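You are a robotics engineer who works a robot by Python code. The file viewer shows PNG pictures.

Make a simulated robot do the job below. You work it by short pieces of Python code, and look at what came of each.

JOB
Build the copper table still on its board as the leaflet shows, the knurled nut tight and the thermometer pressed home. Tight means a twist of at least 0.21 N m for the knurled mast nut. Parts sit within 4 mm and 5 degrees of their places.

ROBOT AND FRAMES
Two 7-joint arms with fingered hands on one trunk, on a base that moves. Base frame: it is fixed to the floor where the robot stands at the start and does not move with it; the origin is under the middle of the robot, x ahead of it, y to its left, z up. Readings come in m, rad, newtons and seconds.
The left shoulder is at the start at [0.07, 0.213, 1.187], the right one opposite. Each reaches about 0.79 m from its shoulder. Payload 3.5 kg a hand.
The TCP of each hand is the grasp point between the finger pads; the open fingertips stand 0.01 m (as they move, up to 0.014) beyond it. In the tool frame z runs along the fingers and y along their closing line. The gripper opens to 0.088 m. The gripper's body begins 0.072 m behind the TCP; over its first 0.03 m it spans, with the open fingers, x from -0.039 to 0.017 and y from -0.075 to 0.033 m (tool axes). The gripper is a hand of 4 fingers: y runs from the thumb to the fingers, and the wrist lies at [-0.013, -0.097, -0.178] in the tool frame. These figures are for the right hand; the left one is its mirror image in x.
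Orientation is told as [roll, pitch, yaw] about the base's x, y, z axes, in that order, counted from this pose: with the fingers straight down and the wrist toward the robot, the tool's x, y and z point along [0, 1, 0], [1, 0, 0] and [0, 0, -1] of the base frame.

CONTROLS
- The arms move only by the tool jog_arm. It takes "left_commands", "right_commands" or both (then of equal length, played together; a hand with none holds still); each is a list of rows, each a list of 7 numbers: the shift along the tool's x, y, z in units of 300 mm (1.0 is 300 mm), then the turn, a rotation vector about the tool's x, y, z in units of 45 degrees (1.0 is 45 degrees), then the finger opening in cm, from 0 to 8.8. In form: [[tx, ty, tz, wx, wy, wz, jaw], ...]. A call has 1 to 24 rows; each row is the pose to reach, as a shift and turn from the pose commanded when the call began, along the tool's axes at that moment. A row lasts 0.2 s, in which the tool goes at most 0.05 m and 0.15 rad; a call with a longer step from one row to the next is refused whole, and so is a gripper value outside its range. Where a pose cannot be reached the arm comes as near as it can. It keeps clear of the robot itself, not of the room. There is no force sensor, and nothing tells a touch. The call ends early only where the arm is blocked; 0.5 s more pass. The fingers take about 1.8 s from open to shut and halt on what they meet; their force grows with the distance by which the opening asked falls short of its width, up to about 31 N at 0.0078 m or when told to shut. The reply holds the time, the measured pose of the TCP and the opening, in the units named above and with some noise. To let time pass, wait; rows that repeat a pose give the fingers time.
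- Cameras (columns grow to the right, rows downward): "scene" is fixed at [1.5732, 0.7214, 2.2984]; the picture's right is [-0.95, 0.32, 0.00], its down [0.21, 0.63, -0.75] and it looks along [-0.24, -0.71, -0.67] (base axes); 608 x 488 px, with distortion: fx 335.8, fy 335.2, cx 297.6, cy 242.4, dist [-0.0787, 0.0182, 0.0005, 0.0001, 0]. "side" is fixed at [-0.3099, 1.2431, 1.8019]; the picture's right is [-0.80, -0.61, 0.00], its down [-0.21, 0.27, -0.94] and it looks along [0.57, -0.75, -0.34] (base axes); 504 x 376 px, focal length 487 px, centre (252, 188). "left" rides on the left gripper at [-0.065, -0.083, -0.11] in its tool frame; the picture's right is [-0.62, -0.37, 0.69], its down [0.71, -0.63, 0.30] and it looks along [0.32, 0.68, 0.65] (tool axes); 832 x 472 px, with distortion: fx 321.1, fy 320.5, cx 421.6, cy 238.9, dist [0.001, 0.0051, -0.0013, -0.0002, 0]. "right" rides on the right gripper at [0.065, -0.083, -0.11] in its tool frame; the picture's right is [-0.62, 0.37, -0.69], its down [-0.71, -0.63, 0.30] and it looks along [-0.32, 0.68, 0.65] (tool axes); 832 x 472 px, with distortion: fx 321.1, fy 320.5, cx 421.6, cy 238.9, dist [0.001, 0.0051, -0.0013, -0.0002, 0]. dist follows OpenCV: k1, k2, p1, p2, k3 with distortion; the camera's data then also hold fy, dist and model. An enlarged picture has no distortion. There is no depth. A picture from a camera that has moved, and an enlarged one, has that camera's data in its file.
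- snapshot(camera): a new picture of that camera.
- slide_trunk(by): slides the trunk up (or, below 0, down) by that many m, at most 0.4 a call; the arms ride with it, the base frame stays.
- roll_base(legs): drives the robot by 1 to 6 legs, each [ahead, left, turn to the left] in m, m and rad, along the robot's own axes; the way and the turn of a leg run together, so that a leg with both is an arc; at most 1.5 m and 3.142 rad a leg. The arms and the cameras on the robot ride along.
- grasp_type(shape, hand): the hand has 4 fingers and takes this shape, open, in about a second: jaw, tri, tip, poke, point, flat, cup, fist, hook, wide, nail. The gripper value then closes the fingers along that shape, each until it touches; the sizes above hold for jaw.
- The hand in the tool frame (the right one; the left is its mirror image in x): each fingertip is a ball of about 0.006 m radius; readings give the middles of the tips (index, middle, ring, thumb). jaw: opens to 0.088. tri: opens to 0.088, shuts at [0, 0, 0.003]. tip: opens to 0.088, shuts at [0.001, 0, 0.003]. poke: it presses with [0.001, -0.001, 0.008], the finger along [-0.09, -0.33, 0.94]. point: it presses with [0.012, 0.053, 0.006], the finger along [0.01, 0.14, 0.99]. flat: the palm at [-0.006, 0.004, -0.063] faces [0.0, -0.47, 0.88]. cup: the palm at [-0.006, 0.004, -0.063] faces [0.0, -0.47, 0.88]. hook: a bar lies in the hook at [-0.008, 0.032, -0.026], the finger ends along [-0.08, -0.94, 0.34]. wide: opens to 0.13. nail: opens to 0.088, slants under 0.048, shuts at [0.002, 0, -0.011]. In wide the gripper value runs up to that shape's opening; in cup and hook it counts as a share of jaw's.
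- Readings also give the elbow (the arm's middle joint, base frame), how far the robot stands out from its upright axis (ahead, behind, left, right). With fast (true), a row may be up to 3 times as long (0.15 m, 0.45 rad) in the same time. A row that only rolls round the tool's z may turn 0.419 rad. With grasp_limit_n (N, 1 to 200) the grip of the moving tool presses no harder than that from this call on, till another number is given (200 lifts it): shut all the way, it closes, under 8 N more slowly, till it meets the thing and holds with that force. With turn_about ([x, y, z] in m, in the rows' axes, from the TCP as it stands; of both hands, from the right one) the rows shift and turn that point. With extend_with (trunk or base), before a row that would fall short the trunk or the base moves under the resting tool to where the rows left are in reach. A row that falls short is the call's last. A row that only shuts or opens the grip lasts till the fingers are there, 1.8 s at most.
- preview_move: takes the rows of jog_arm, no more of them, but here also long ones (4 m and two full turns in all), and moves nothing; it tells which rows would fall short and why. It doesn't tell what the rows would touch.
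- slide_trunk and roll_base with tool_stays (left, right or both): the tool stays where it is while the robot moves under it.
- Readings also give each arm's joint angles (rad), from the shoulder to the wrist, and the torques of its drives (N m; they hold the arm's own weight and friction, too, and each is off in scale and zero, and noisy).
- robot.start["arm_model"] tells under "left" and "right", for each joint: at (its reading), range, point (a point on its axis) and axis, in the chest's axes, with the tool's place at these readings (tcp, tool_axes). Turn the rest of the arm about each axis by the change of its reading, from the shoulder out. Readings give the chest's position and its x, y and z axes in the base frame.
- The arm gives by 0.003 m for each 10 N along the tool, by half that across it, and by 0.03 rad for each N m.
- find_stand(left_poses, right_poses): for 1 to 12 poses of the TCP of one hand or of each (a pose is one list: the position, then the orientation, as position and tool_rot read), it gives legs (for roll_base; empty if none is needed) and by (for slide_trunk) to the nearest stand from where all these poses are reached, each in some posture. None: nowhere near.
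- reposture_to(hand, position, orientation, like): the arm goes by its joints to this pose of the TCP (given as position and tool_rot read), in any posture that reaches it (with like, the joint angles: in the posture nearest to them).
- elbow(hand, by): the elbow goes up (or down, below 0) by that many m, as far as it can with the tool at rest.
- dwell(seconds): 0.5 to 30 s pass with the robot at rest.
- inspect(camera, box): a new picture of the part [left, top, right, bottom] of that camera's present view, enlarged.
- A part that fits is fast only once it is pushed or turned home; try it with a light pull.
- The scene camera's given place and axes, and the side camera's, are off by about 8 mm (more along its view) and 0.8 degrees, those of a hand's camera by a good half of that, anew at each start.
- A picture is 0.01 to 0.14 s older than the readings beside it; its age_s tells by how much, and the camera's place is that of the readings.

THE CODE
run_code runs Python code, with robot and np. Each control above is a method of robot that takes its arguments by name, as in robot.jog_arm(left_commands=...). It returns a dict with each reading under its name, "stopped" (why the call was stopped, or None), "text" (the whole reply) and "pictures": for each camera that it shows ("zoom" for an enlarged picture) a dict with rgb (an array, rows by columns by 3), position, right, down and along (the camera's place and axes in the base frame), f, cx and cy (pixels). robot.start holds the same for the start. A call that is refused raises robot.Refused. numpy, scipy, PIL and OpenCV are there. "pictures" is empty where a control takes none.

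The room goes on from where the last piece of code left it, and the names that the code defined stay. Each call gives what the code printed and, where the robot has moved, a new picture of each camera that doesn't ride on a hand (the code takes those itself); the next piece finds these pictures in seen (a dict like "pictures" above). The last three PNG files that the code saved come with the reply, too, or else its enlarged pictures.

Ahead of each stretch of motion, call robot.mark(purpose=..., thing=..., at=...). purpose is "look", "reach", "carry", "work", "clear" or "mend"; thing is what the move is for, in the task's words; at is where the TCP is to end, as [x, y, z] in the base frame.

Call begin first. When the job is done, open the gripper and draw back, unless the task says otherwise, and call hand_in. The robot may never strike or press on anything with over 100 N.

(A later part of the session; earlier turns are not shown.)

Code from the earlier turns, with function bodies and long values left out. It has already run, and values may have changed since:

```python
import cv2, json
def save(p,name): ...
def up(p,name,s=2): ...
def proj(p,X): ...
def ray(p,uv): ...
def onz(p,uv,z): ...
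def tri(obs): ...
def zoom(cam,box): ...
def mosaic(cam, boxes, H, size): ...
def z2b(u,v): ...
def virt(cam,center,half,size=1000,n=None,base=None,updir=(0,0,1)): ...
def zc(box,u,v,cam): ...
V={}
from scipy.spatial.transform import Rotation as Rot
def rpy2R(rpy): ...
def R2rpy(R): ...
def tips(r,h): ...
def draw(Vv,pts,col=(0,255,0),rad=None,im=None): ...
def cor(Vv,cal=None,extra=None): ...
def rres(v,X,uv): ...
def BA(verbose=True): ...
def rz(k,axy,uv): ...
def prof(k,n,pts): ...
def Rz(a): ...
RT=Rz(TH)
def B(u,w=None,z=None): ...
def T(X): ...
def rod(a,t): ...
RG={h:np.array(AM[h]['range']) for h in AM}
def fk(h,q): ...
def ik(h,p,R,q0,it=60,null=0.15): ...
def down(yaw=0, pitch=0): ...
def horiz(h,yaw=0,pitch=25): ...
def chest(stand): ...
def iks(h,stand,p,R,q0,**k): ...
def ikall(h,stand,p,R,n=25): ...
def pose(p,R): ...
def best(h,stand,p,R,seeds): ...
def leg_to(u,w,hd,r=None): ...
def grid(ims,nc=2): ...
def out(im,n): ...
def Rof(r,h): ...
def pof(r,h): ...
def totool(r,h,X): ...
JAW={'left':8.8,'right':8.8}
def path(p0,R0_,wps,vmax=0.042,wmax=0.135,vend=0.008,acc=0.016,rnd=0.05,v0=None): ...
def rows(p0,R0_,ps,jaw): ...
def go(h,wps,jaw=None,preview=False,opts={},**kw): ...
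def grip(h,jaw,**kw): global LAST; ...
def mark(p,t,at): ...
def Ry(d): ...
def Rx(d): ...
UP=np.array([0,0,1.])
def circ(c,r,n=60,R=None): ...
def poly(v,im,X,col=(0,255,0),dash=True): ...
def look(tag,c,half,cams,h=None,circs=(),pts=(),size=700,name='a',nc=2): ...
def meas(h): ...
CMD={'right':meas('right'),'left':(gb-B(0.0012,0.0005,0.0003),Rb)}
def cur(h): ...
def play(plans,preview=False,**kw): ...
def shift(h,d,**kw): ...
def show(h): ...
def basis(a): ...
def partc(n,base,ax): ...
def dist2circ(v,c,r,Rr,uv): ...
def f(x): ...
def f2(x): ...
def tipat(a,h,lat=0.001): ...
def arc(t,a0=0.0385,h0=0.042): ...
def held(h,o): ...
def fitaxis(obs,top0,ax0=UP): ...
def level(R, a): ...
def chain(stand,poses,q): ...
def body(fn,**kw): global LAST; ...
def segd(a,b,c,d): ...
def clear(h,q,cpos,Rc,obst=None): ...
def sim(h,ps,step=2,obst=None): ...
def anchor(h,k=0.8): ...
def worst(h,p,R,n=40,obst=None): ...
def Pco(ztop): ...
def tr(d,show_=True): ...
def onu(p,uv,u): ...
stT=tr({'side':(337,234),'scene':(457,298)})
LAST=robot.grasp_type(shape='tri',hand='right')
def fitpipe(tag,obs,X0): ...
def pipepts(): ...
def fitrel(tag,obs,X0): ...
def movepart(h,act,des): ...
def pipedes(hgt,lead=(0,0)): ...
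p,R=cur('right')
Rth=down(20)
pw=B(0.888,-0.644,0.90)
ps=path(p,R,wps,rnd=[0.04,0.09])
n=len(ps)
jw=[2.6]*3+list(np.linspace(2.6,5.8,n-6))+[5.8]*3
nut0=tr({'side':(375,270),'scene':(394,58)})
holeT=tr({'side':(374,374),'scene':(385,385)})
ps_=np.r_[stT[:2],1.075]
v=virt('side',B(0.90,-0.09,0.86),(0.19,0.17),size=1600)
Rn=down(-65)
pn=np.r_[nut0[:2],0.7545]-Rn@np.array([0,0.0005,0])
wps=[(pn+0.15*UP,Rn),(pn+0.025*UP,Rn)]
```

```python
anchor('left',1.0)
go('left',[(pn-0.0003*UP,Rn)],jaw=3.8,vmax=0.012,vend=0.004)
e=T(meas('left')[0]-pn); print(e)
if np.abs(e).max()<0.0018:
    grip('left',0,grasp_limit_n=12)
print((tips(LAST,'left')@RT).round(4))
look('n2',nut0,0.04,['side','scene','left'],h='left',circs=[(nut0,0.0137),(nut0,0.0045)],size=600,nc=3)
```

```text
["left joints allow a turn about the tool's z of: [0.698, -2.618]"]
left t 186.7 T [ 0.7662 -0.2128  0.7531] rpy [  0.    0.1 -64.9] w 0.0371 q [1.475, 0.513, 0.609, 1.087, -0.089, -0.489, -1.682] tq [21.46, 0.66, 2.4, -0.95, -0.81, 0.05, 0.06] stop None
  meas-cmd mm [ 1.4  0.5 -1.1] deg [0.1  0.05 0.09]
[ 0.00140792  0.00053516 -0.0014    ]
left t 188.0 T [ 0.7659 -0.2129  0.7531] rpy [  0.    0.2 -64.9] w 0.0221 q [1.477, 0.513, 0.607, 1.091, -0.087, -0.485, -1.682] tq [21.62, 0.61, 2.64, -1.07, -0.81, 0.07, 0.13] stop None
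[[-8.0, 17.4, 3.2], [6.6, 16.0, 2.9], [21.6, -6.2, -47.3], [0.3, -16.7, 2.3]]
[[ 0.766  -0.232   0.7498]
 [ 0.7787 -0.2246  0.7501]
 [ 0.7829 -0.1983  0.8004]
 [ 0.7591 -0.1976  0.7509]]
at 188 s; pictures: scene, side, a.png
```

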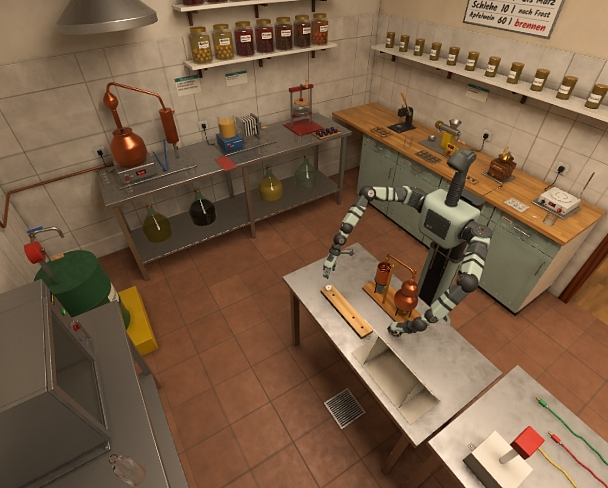

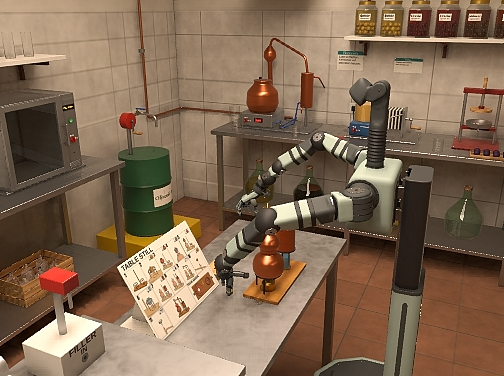

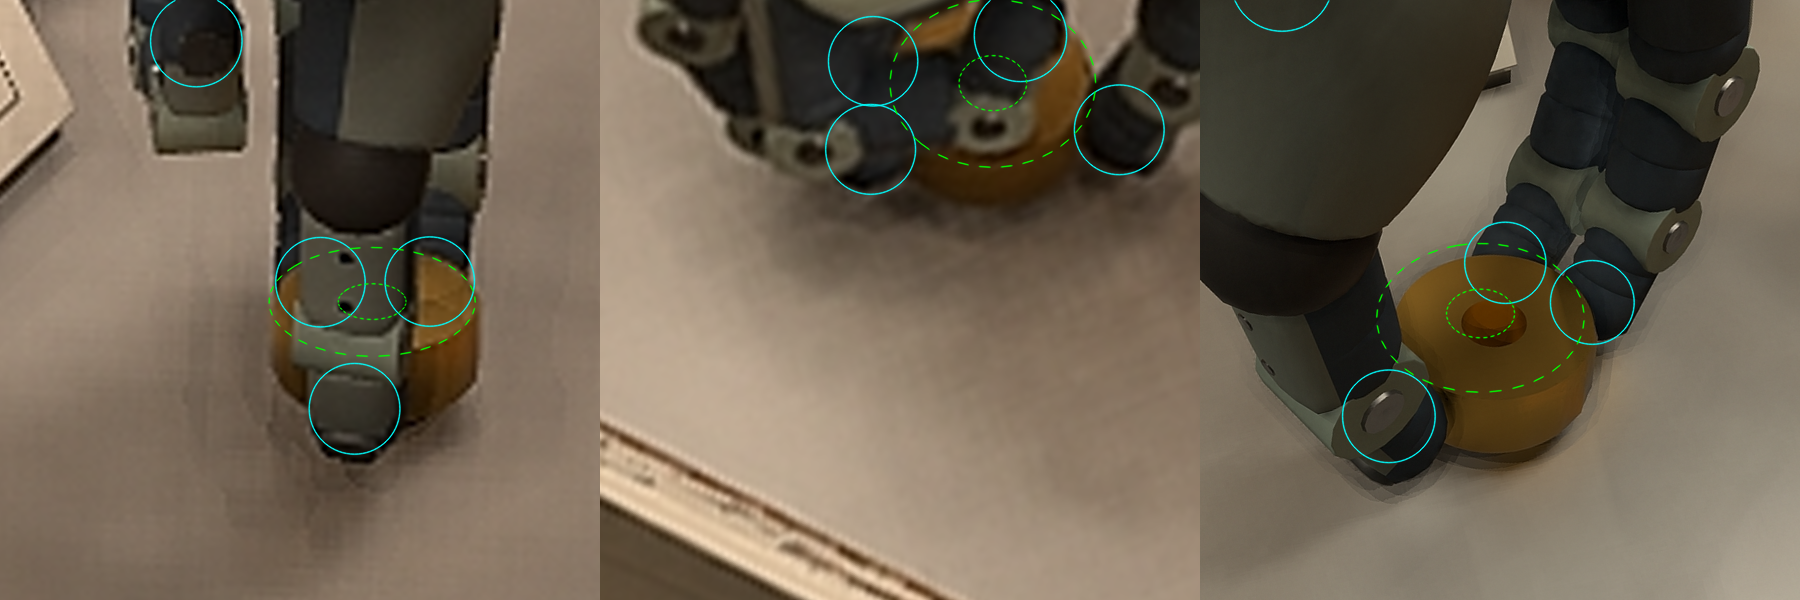

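```python
G1=LAST
nto=totool(G1,'left',nut0); print('nut top in tool',nto)
cvl=cor(V['n2','left']); X=onz(cvl,(294,323),0.757); print('by hand cam',totool(G1,'left',X))
nto=0.5*(nto+totool(G1,'left',X))
Y0=10
Rs=down(Y0)
stud=np.r_[0.5*(stT+holeT)[:2],1.0772]
def Pn(ztop,R): return np.r_[stud[:2],ztop]-R@nto
p,R=cur('left')
wps=[(p+0.03*UP,R,0.015),(B(0.765,-0.22,1.06),down(-60)),(Pn(1.14,Rs),Rs),(Pn(1.1035,Rs),Rs,0.012)]
kw=dict(rnd=[0.01,0.07,0.02],acc=0.012)
go('left',wps,preview=True,**kw)
for q_,R_ in path(p,R,wps,**kw): print(T(q_).round(3),end=' ')
mark('carry','knurled mast nut',Pn(1.08,Rs))
go('left',wps,**kw)
nt=held('left',nto)
look('n3',stud+0.008*UP,0.045,['side','scene','left'],h='left',circs=[(nt,0.0137),(nt,0.0045),(nt-0.010*UP,0.0137),(stud,0.0033),(holeT,0.0045)],size=800,nc=2)
```

```text
nut top in tool [-0.0011431   0.00039731 -0.00387859]
by hand cam [-0.00378276  0.00000268 -0.00390004]
20 rows; every row is in reach
left fingertips at the last pose, as now bent (base frame): [[0.771, -0.238, 1.096], [0.765, -0.226, 1.096], [0.739, -0.221, 1.147], [0.738, -0.244, 1.097]]
[ 0.765 -0.213  0.767] [ 0.765 -0.213  0.784] [ 0.765 -0.214  0.81 ] [ 0.765 -0.215  0.849] [ 0.765 -0.216  0.89 ] [ 0.765 -0.217  0.932] [ 0.765 -0.218  0.974] [ 0.764 -0.22   1.015] [ 0.758 -0.233  1.054] [ 0.75  -0.253  1.073] [ 0.74  -0.272  1.082] [ 0.731 -0.291  1.091] [ 0.722 -0.311  1.099] [ 0.713 -0.33   1.107] [ 0.704 -0.349  1.116] [ 0.694 -0.369  1.124] [ 0.687 -0.385  1.131] [ 0.682 -0.396  1.124] [ 0.681 -0.396  1.111] [ 0.681 -0.396  1.1  ] ["left joints allow a turn about the tool's z of: [3.84, -0.698]"]
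left t 193.1 T [ 0.6825 -0.3964  1.0983] rpy [ 0.4 -0.1  9.6] w 0.0214 q [2.567, 0.051, 1.005, 2.007, 1.012, -0.129, 0.401] tq [13.71, 5.18, 1.82, -2.63, 0.35, 0.56, 0.15] stop None
  meas-cmd mm [ 1.2 -0.  -1.3] deg [ 0.4   0.01 -0.37]
at 193 s; pictures: scene, side, a.png
```

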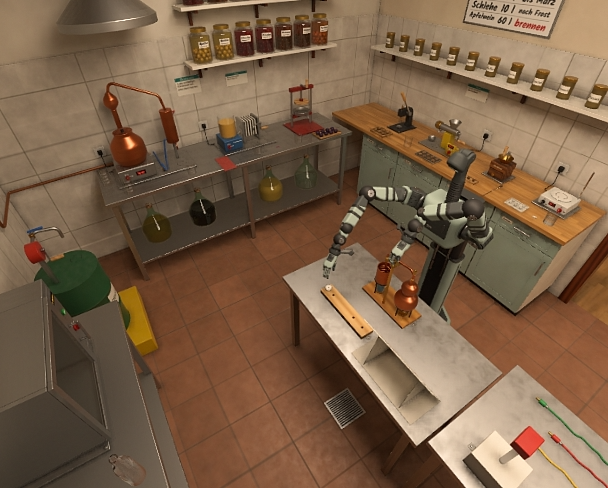

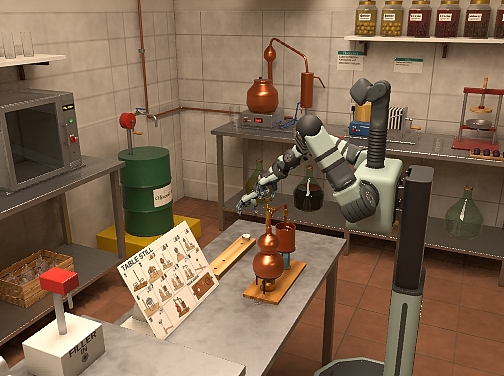

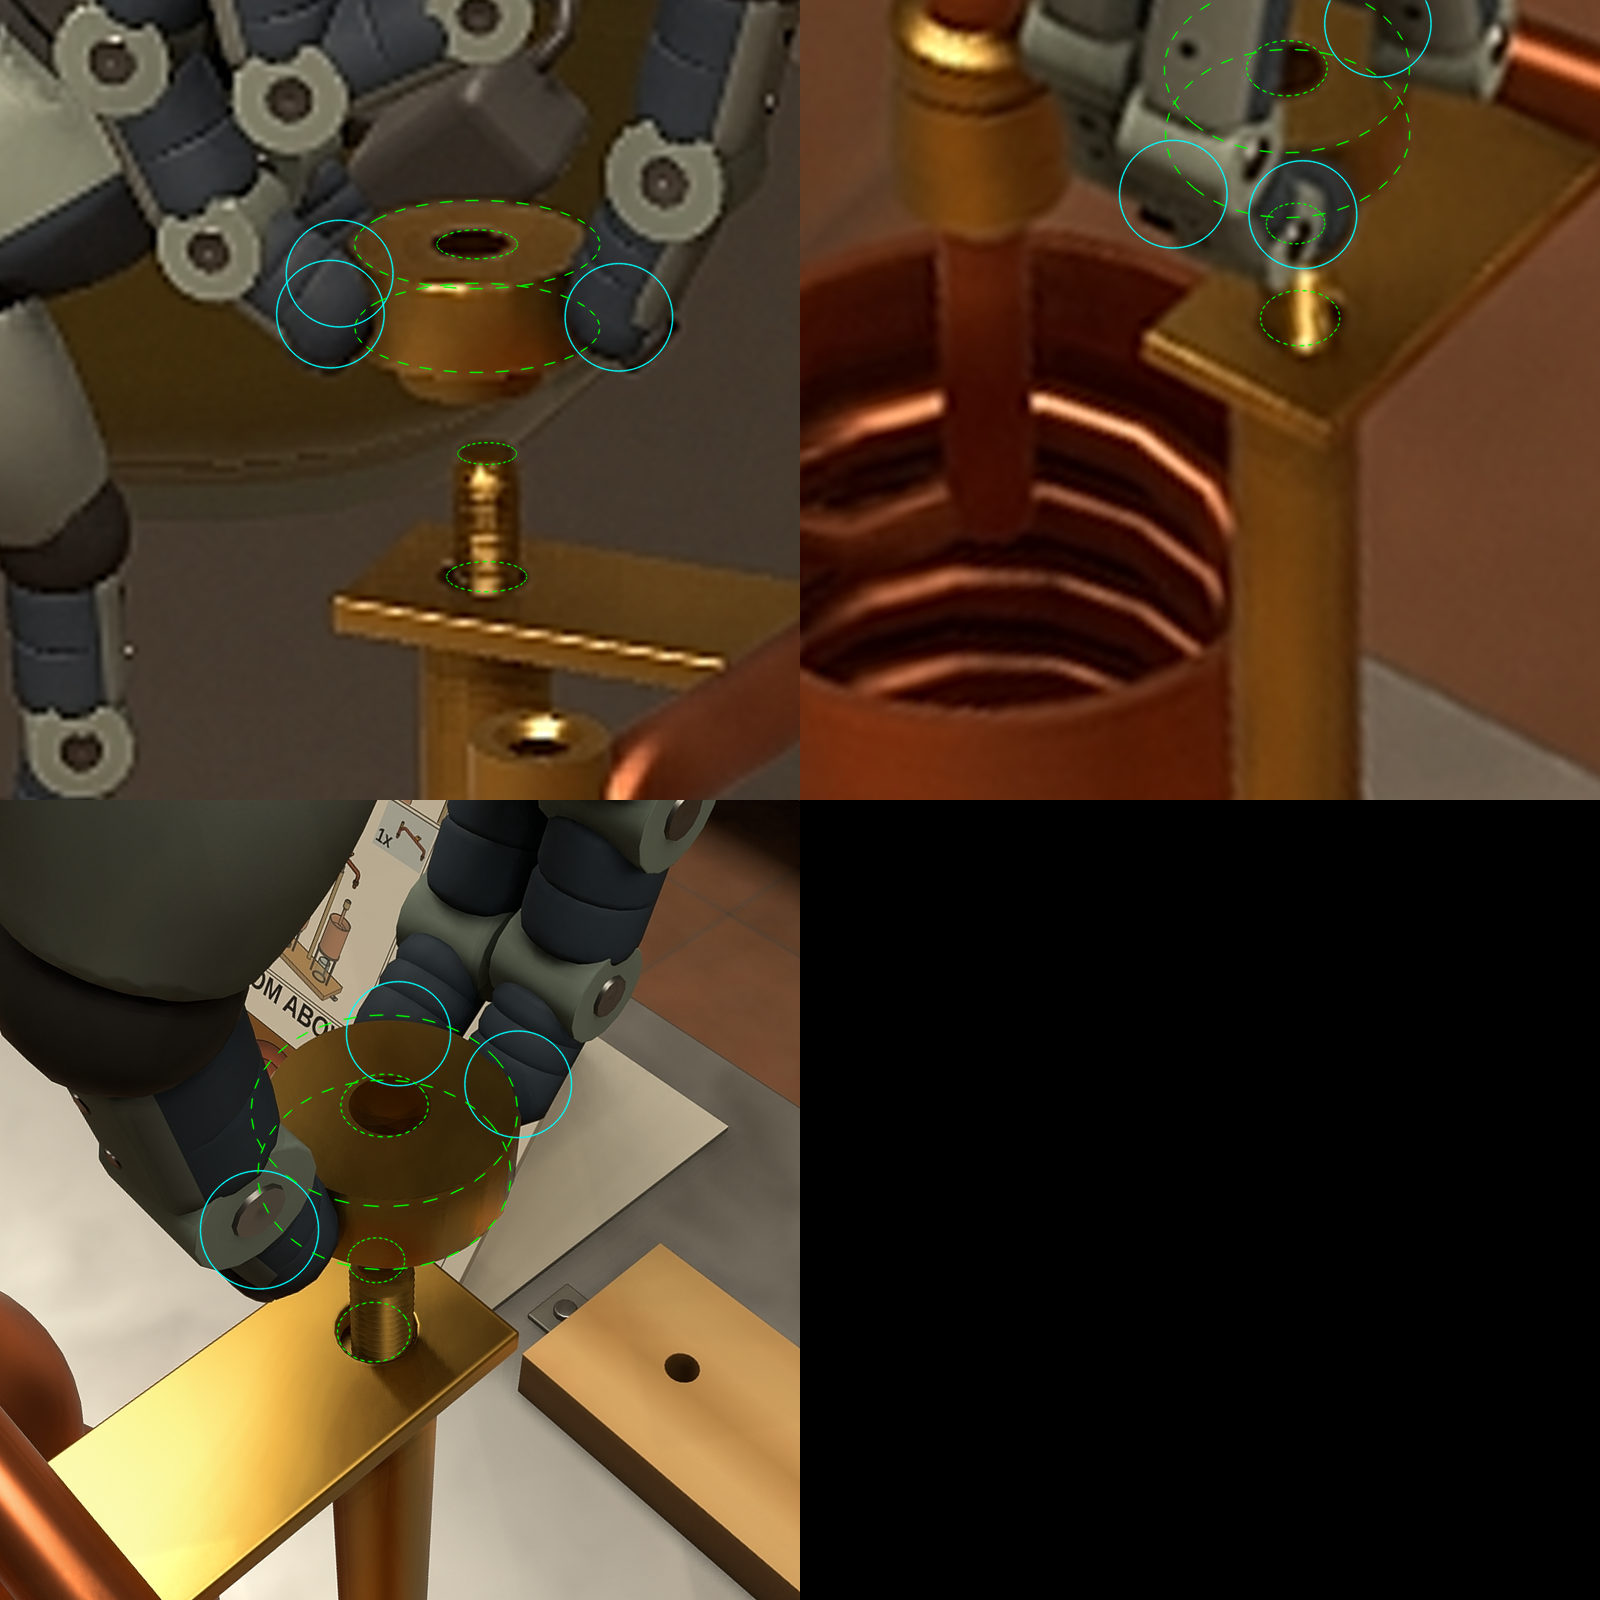

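```python
p,R=cur('left'); d=RT@np.array([-0.0013,-0.0012,0])
go('left',[(p+d-0.004*UP,R),(p+d-0.0125*UP,R)],vmax=0.004,vend=0.002,rnd=0.002)
nt=held('left',nto); print(T(nt))
look('n4',stud+0.004*UP,0.035,['side','scene','left'],circs=[(np.r_[stud[:2],nt[2]],0.0137),(np.r_[stud[:2],nt[2]],0.0045),(holeT,0.0045)],size=700,nc=3)
```

```text
["left joints allow a turn about the tool's z of: [3.84, -0.698]"]
left t 194.3 T [ 0.6814 -0.3977  1.0867] rpy [ 0.4 -0.1  9.6] w 0.0213 q [2.545, 0.037, 0.997, 2.018, 1.005, -0.099, 0.424] tq [13.75, 4.12, 1.95, -2.54, 0.4, 0.52, 0.11] stop None
  meas-cmd mm [ 1.5 -0.1 -0.4] deg [ 0.4   0.01 -0.37]
[ 0.68205886 -0.40015434  1.09057218]
at 194 s; pictures: scene, side
```

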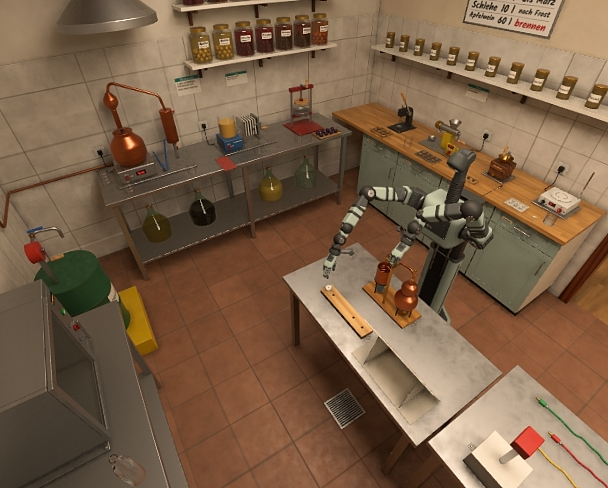

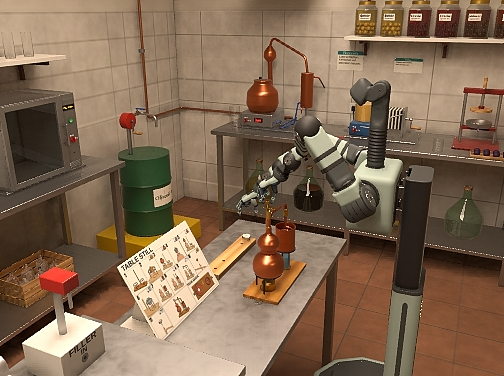

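```python
look('n4',stud+0.004*UP,0.035,['side','scene','left'],circs=[(np.r_[stud[:2],nt[2]],0.0137),(np.r_[stud[:2],nt[2]],0.0045),(holeT,0.0045)],size=600,nc=3)
```

```text
at 194 s; pictures: a.png
```

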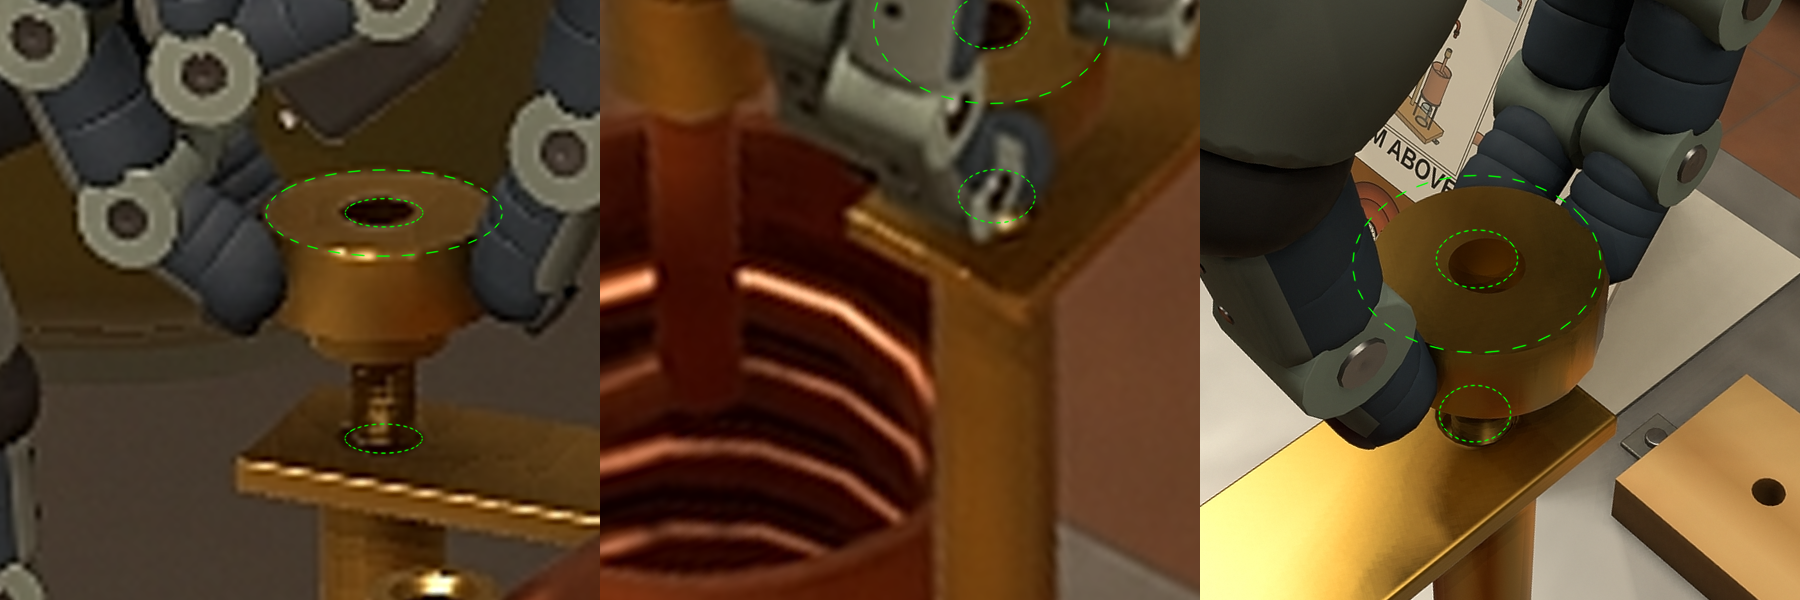

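```python
def tq(h): return np.array(LAST[h+'_joint torques'])
def wrench(h,dt,r=None):
    r=r or LAST; Rc=np.array(r['chest axes']).T; p,R,J,_=fk(h,np.array(r[h+'_joint angles']))
    Jb=np.vstack([Rc@J[:3],Rc@J[3:]]); return Jb
t0=tq('left'); e0=(meas('left')[0]-cur('left')[0])[2]
Jb=wrench('left',0); print((RT.T@Jb[:3]).round(3)); print((RT.T@Jb[3:]).round(2))
for i in range(3):
    shift('left',-0.004*UP,vmax=0.003,vend=0.002)
    dt=tq('left')-t0; e=(meas('left')[0]-cur('left')[0])[2]-e0
    print('dt',dt.round(2),'e',round(e*1000,1))
    if dt[5]<-0.18 or e>0.0016: break
nt=held('left',nto); print(T(nt))
look('n5',stud-0.002*UP,0.035,['side','scene','left'],circs=[(np.r_[stud[:2],nt[2]],0.0137),(np.r_[stud[:2],nt[2]],0.0045)],size=600,nc=3)
```

```text
[[ 0.112  0.101 -0.135 -0.282  0.062  0.17   0.015]
 [ 0.005  0.129 -0.389  0.124  0.258 -0.055 -0.028]
 [ 0.386  0.158  0.121 -0.233  0.051  0.092  0.007]]
[[ 0.05 -0.83 -0.56  0.66  0.72 -0.17 -0.59]
 [-1.   -0.04 -0.06  0.58 -0.3  -0.95 -0.11]
 [-0.    0.56 -0.83 -0.49  0.62 -0.25  0.8 ]]
["left joints allow a turn about the tool's z of: [3.665, -0.698]"]
left t 194.9 T [ 0.6813 -0.397   1.0822] rpy [0.4 0.1 9.6] w 0.0214 q [2.536, 0.031, 0.993, 2.021, 1.004, -0.087, 0.431] tq [15.13, 4.47, 1.72, -2.76, 0.42, 0.76, 0.21] stop None
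  meas-cmd mm [ 1.4  0.6 -0.9] deg [ 0.39  0.12 -0.37]
dt [ 1.38  0.35 -0.23 -0.22  0.02  0.24  0.1 ] e -0.5
["left joints allow a turn about the tool's z of: [3.665, -0.698]"]
left t 195.5 T [ 0.6826 -0.3979  1.0803] rpy [ 0.4 -0.2  9.6] w 0.0213 q [2.531, 0.03, 0.99, 2.025, 1.002, -0.079, 0.435] tq [13.77, 4.5, 1.53, -2.57, 0.28, 0.77, 0.18] stop None
  meas-cmd mm [ 2.7 -0.3  1.2] deg [ 0.42 -0.1  -0.37]
dt [ 0.02  0.38 -0.42 -0.03 -0.12  0.25  0.07] e 1.6
[ 0.68324414 -0.40031982  1.08417256]
at 196 s; pictures: scene, side, a.png
```

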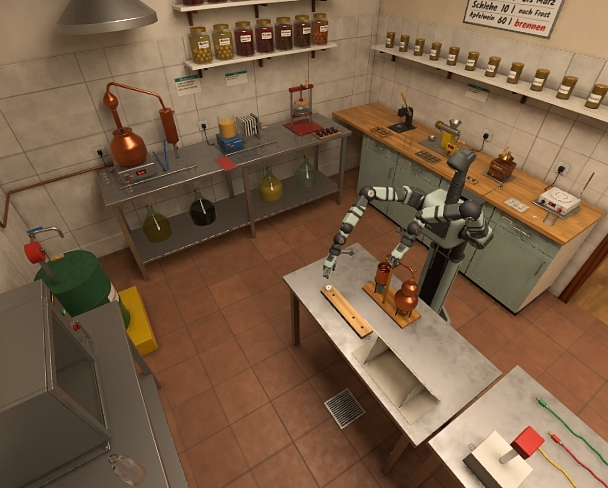

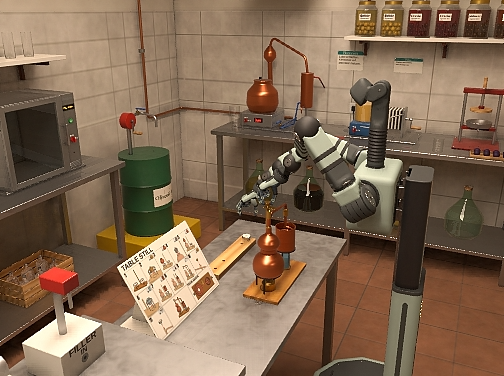

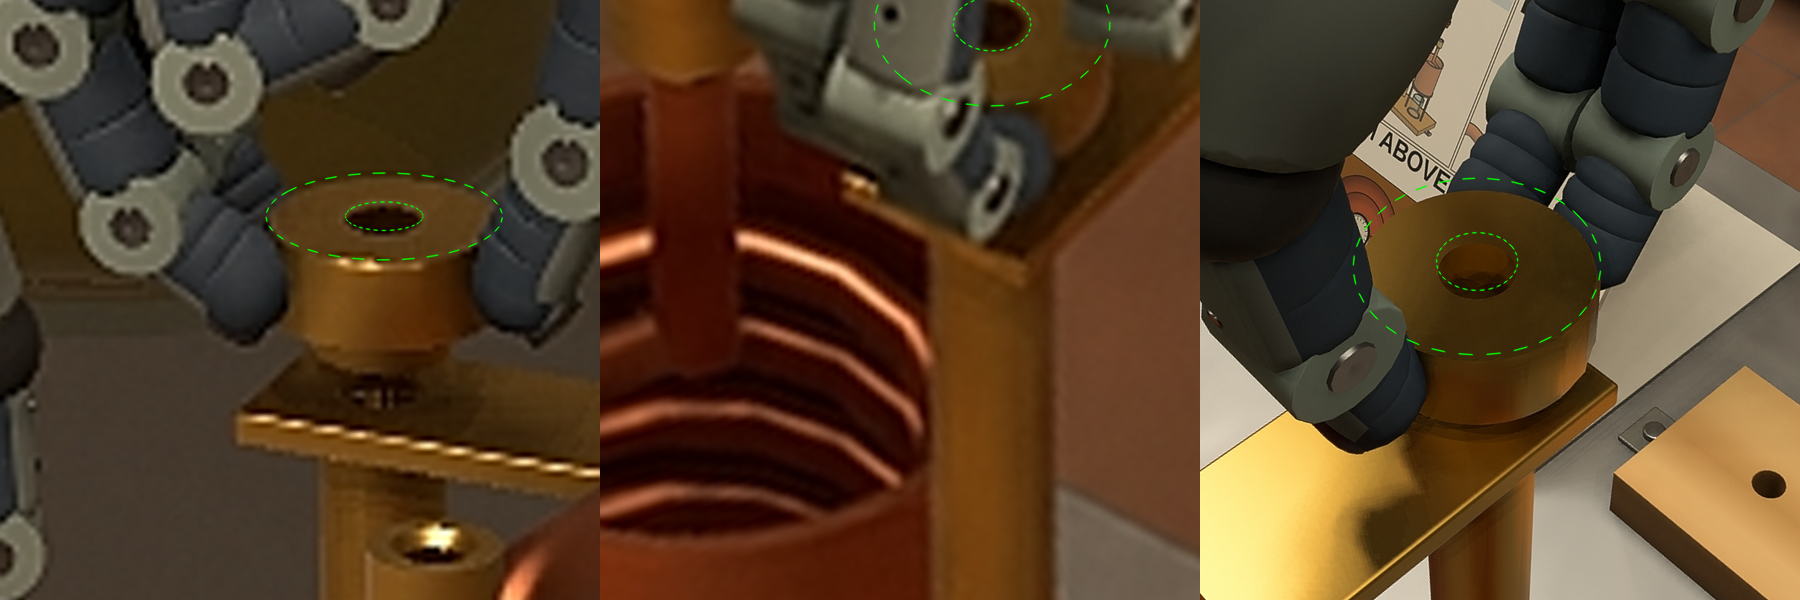

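```python
shift('left',-0.0025*UP,vmax=0.003,vend=0.002)
print((tq('left')-t0).round(2))
def nutlook(tag,cams=['side','scene','left'],z=None):
    z=z or 1.0837
    look(tag,stud-0.002*UP,0.035,cams,circs=[(np.r_[stud[:2],z],0.0137),(np.r_[stud[:2],z],0.0045)],size=600,nc=3)
nutlook('n6')
```

```text
["left joints allow a turn about the tool's z of: [3.665, -0.698]"]
left t 195.9 T [ 0.6815 -0.3975  1.0793] rpy [ 0.3 -0.2  9.9] w 0.0213 q [2.529, 0.028, 0.988, 2.025, 1.0, -0.073, 0.438] tq [10.47, 2.86, 1.44, -1.69, -0.01, 0.28, 0.18] stop None
  meas-cmd mm [1.6 0.1 2.7] deg [ 0.38 -0.17 -0.14]
[-3.28 -1.26 -0.51  0.85 -0.41 -0.24  0.07]
at 196 s; pictures: scene, side, a.png
```

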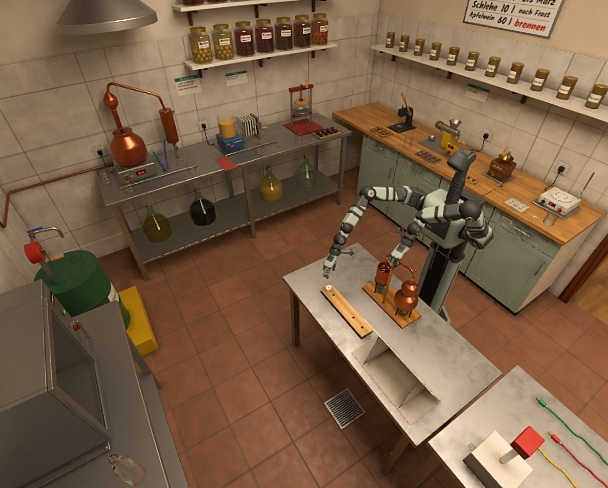

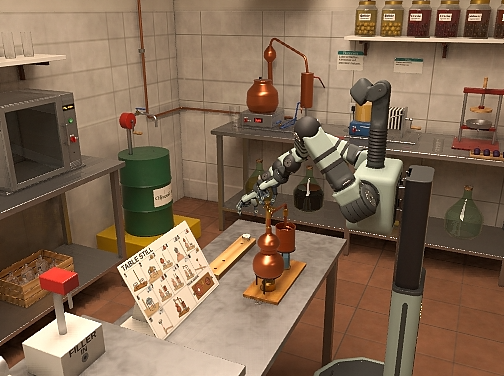

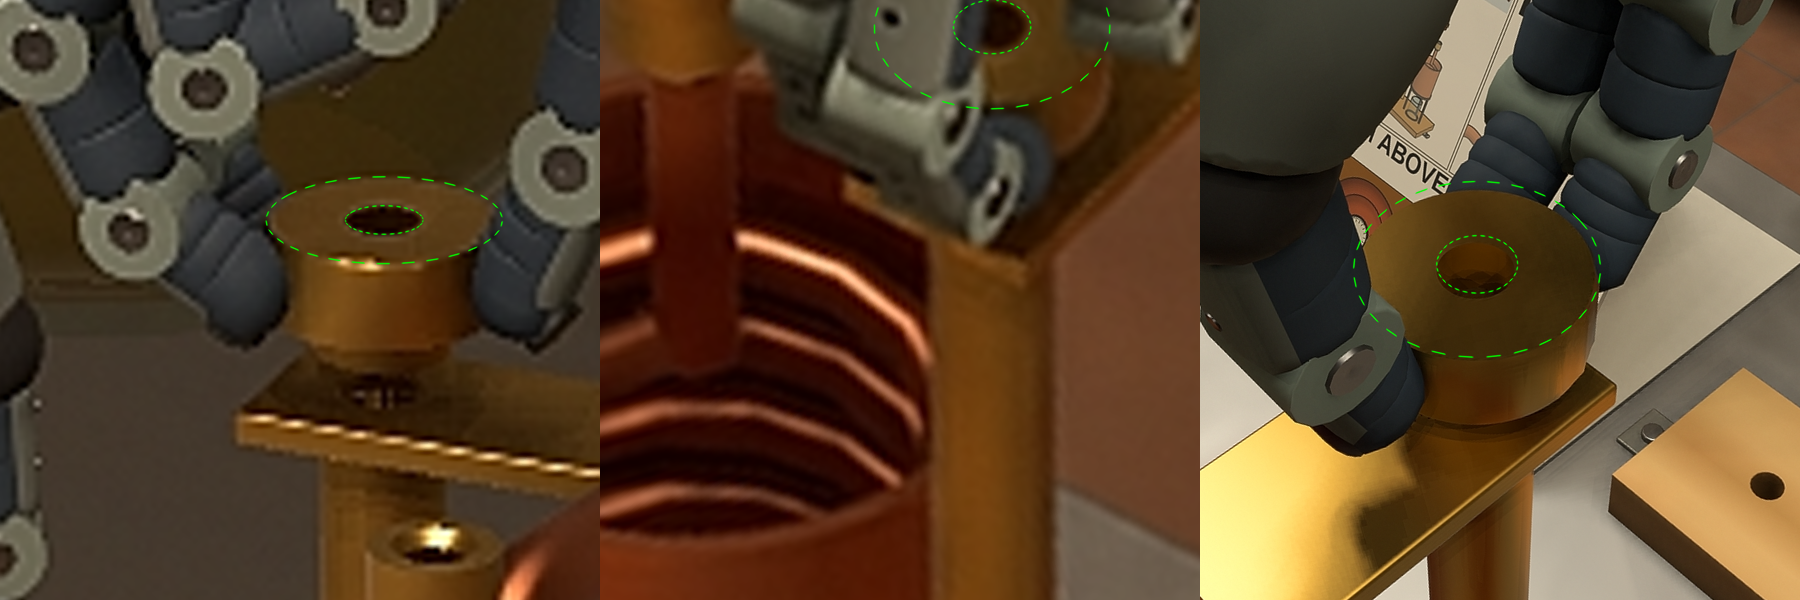

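```python
cvl=cor(V['n6','left']); X=onz(cvl,(278,269),1.0837); n1=totool(LAST,'left',X); n2=totool(LAST,'left',np.r_[stud[:2],1.0837]); print(n1,n2)
nto=0.5*(n1+n2)
def turnposes(h,deg,off,dz=0,step=8.4,ease=True):
    p,R=cur(h); c=p+R@off
    n=int(np.ceil(abs(deg)/step))
    w=np.ones(n+(1 if ease else 0))
    if ease: w[0]=0.5; w[-1]=0.5
    s=np.cumsum(w)/w.sum(); o=[]
    for t in s:
        D=Rz(np.radians(deg*t)); o.append((c+D@(p-c)+dz*t*UP,D@R))
    return o
ps=turnposes('left',-180,nto); print(len(ps))
play({'left':(ps,0.0)},preview=True)
```

```text
[-0.00191015 -0.00046599 -0.00441344] [-0.00125855  0.0001579  -0.00440703]
23
23 rows; every row is in reach
left fingertips at the last pose, as now bent (base frame): [[0.735, -0.242, 1.073], [0.742, -0.255, 1.073], [0.764, -0.261, 1.131], [0.768, -0.237, 1.074]]
at 196 s; pictures: scene, side
```

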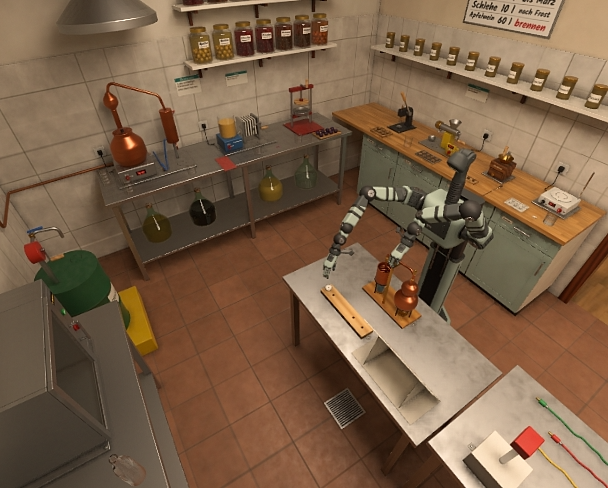

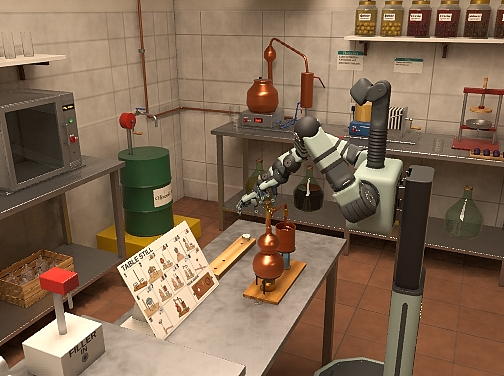

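```python
mark('work','knurled mast nut',ps[-1][0])
play({'left':(ps,0.0)})
print(np.round(np.array(LAST['left_fingertips'])*1000,1).tolist())
nutlook('n7')
```

```text
["left joints allow a turn about the tool's z of: [0.524, -3.84]"]
left t 201.0 T [ 0.6824 -0.401   1.078 ] rpy [   0.1    0.1 -169.8] w 0.0209 q [2.204, -0.084, 0.534, 1.161, -0.201, -1.637, -2.307] tq [18.81, 2.03, 0.96, -1.59, -0.23, -0.02, 0.09] stop None
  meas-cmd mm [ 2.2 -0.2  1.4] deg [-0.09 -0.13  0.24]
[[-6.8, 15.7, 3.2], [7.9, 14.0, 2.7], [20.8, -4.5, -54.9], [0.7, -16.5, 1.8]]
at 201 s; pictures: scene, side, a.png
```

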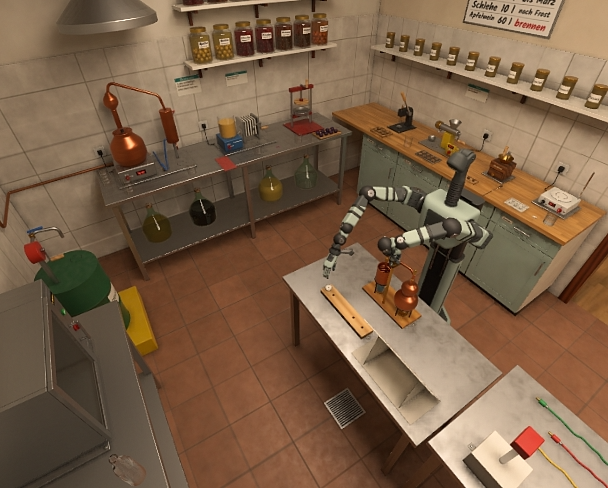

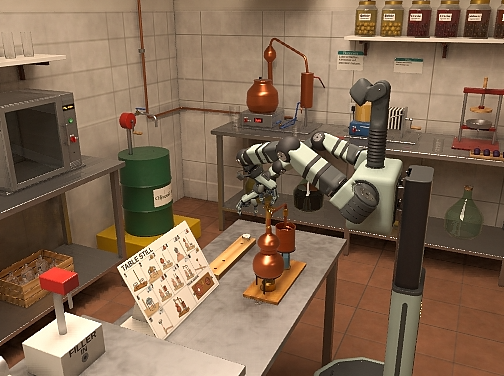

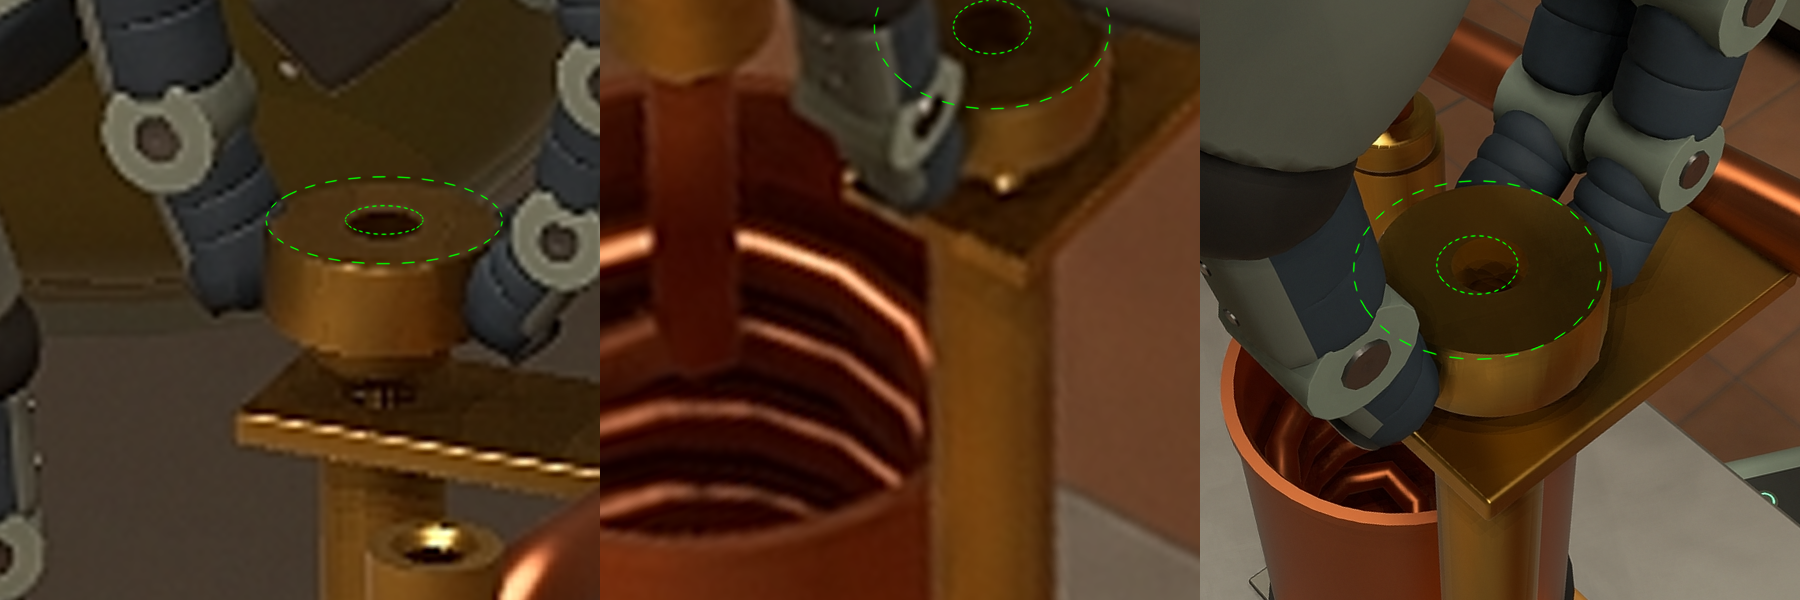

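```python
def raw(h,rows,**kw):
    """rows: (shift in tool m, roll deg about tool z, jaw)"""
    global LAST
    rr=[[float(s[0]/0.3),float(s[1]/0.3),float(s[2]/0.3),0,0,float(a/45),float(j)] for s,a,j in rows]
    LAST=robot.jog_arm(**{h+'_commands':rr},**kw)
    p,R=cur(h); s,a,j=rows[-1]; CMD[h]=(p+R@np.array(s),R@Rz(np.radians(a))); JAW[h]=j
    show(h); pm,Rm=meas(h); print('  meas-cmd mm',(T(pm-CMD[h][0])*1000).round(1),'deg',np.degrees(T(Rot.from_matrix(Rm@CMD[h][1].T).as_rotvec())).round(2))
    if LAST['stopped'] or 'short' in LAST['text']: print(LAST['text'])
def angs(deg,step):
    n=int(np.ceil((abs(deg)-12)/step)); return np.sign(deg)*np.cumsum([6]+[(abs(deg)-12)/n]*n+[6])
def back(deg,s0=(0,0,0),s1=(0,0,0),jaw=3.8):
    s0=np.array(s0,float); s=s0+np.array(s1,float)
    rows=([(s0,0,0.0)] if np.any(s0) else [])+[(s0,0,jaw)]+[(s,-a,jaw) for a in angs(deg,15)]
    raw('left',rows)
def stroke(deg,N=14,s=(0,0,0.0006),step=12):
    rows=[(np.zeros(3),0,0.0)]+[(np.array(s),a,0.0) for a in angs(deg,step)]
    raw('left',rows,grasp_limit_n=N)
mark('work','knurled mast nut',np.r_[stud[:2],1.08])
back(190,s0=(0,0,-0.002),s1=(nto[0],nto[1],-0.0025))
print(T(stud))
nutlook('n8',z=1.0831)
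```

```text
left t 205.8 T [ 0.6809 -0.3994  1.0805] rpy [ 0.2  0.1 20.2] w 0.0392 q [2.513, -0.042, 1.018, 1.958, 1.107, -0.159, 0.595] tq [14.61, 4.74, 1.78, -2.57, 0.43, 0.44, 0.08] stop None
  meas-cmd mm [ 0.8 -0.3 -0.6] deg [0.14 0.11 0.23]
[ 0.68185081 -0.39877893  1.0772    ]
at 206 s; pictures: scene, side, a.png
```

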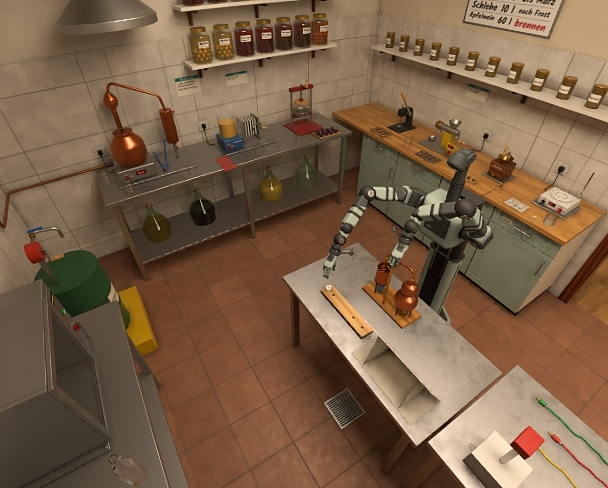

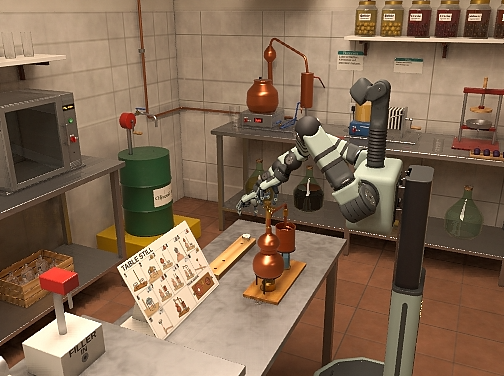

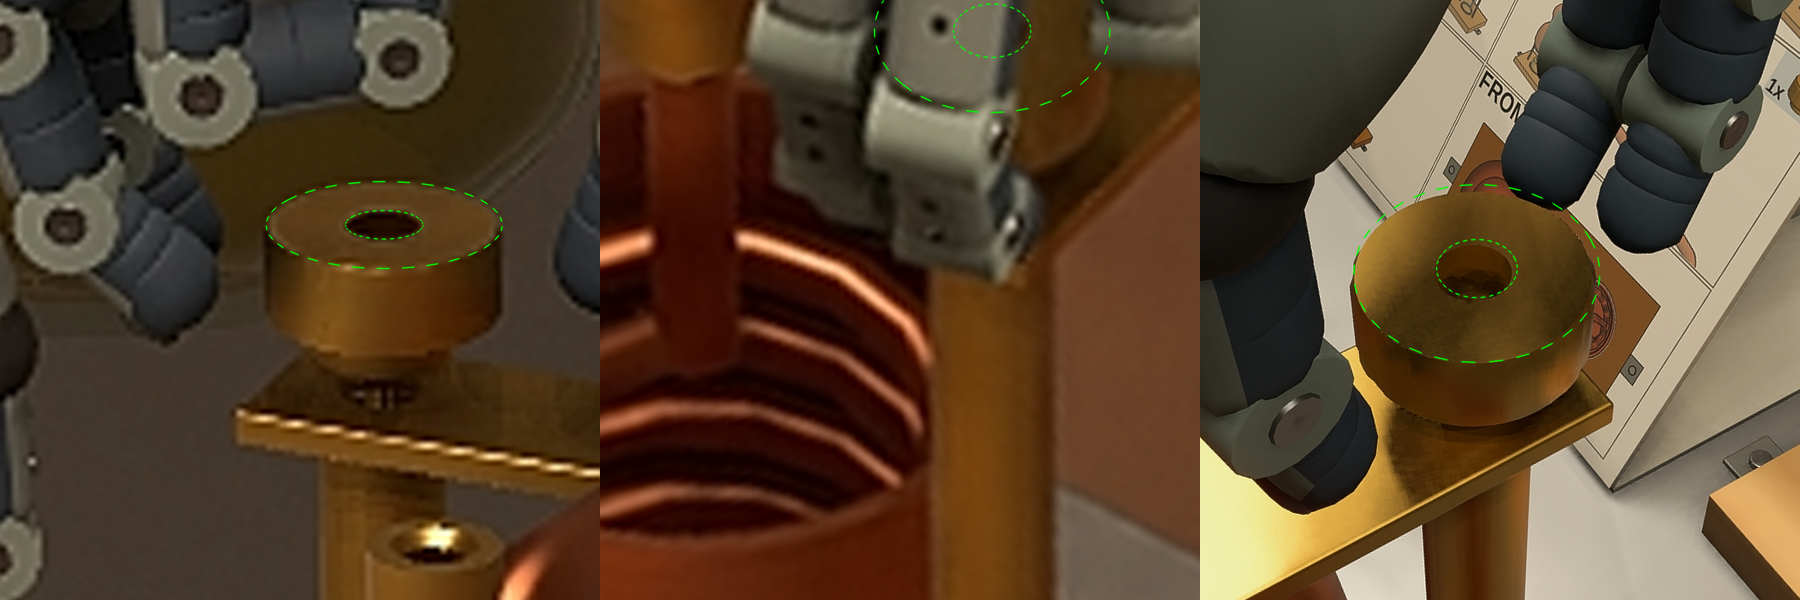

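```python
def sidepic(tag):
    v=virt('side',stud-0.002*UP,0.035,size=600); V[tag,'side']=v; return cv2.cvtColor(v['rgb'],cv2.COLOR_RGB2GRAY).astype(np.float32)
ref=cv2.cvtColor(V['n8','side']['rgb'],cv2.COLOR_RGB2GRAY).astype(np.float32)
def nutz(tag):
    g=sidepic(tag); tp=ref[195:250,330:440]
    m=cv2.matchTemplate(g[180:330,320:450],tp,cv2.TM_CCOEFF_NORMED); _,mx,_,(x,y)=cv2.minMaxLoc(m)
    dy=0.5*(m[y-1,x]-m[y+1,x])/(m[y-1,x]-2*m[y,x]+m[y+1,x]) if 0<y<m.shape[0]-1 else 0
    z=1.0831-(y+dy-15)*0.0001254; print(tag,'nut top',round(z,5),'match',round(mx,2),'dx',x-10); return z
stroke(200); z1=nutz('s2')
print(np.round(np.array(LAST['left_fingertips'])*1000,1).tolist())
if 0.0004<1.0831-z1<0.0012:
    back(200); nutz('b3')
    stroke(200); z2=nutz('s3')
    print(np.round(np.array(LAST['left_fingertips'])*1000,1).tolist())
nutlook('n9',z=1.0831)
```

```text
left t 210.6 T [ 0.6811 -0.3994  1.0806] rpy [ -0.3  -0.1 180. ] w 0.0189 q [2.206, -0.15, 0.48, 1.119, -0.26, -1.714, -2.419] tq [22.19, 4.53, 0.54, -3.96, -0.17, -0.34, 0.11] stop None
  meas-cmd mm [ 1.  -0.2  0.1] deg [ 0.29  0.06 -0.02]
s2 nut top 1.08242 match 0.97 dx 0
[[-7.5, 15.1, 2.5], [6.6, 15.2, 4.0], [20.6, -4.3, -54.5], [-0.5, -17.3, 2.0]]
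left t 215.9 T [ 0.6798 -0.4001  1.0799] rpy [ 0.   0.  20.1] w 0.0381 q [2.501, -0.035, 1.031, 1.962, 1.124, -0.148, 0.595] tq [13.89, 4.82, 1.86, -2.19, 0.52, 0.45, 0.17] stop None
  meas-cmd mm [-0.3 -1.  -0.6] deg [-0.    0.    0.12]
b3 nut top 1.08242 match 0.98 dx 0
left t 220.8 T [ 0.683  -0.3973  1.0791] rpy [ -0.1  -0.3 179.8] w 0.0187 q [2.215, -0.159, 0.482, 1.129, -0.161, -1.709, -2.519] tq [22.24, 2.9, 2.39, -2.9, -0.37, -0.14, 0.09] stop None
  meas-cmd mm [ 2.9  1.9 -0.8] deg [ 0.12  0.29 -0.25]
s3 nut top 1.08172 match 0.97 dx 0
[[-7.3, 14.7, 3.2], [7.0, 15.6, 4.4], [22.2, -3.8, -54.9], [-1.1, -16.8, 1.7]]
at 221 s; pictures: scene, side, a.png
```

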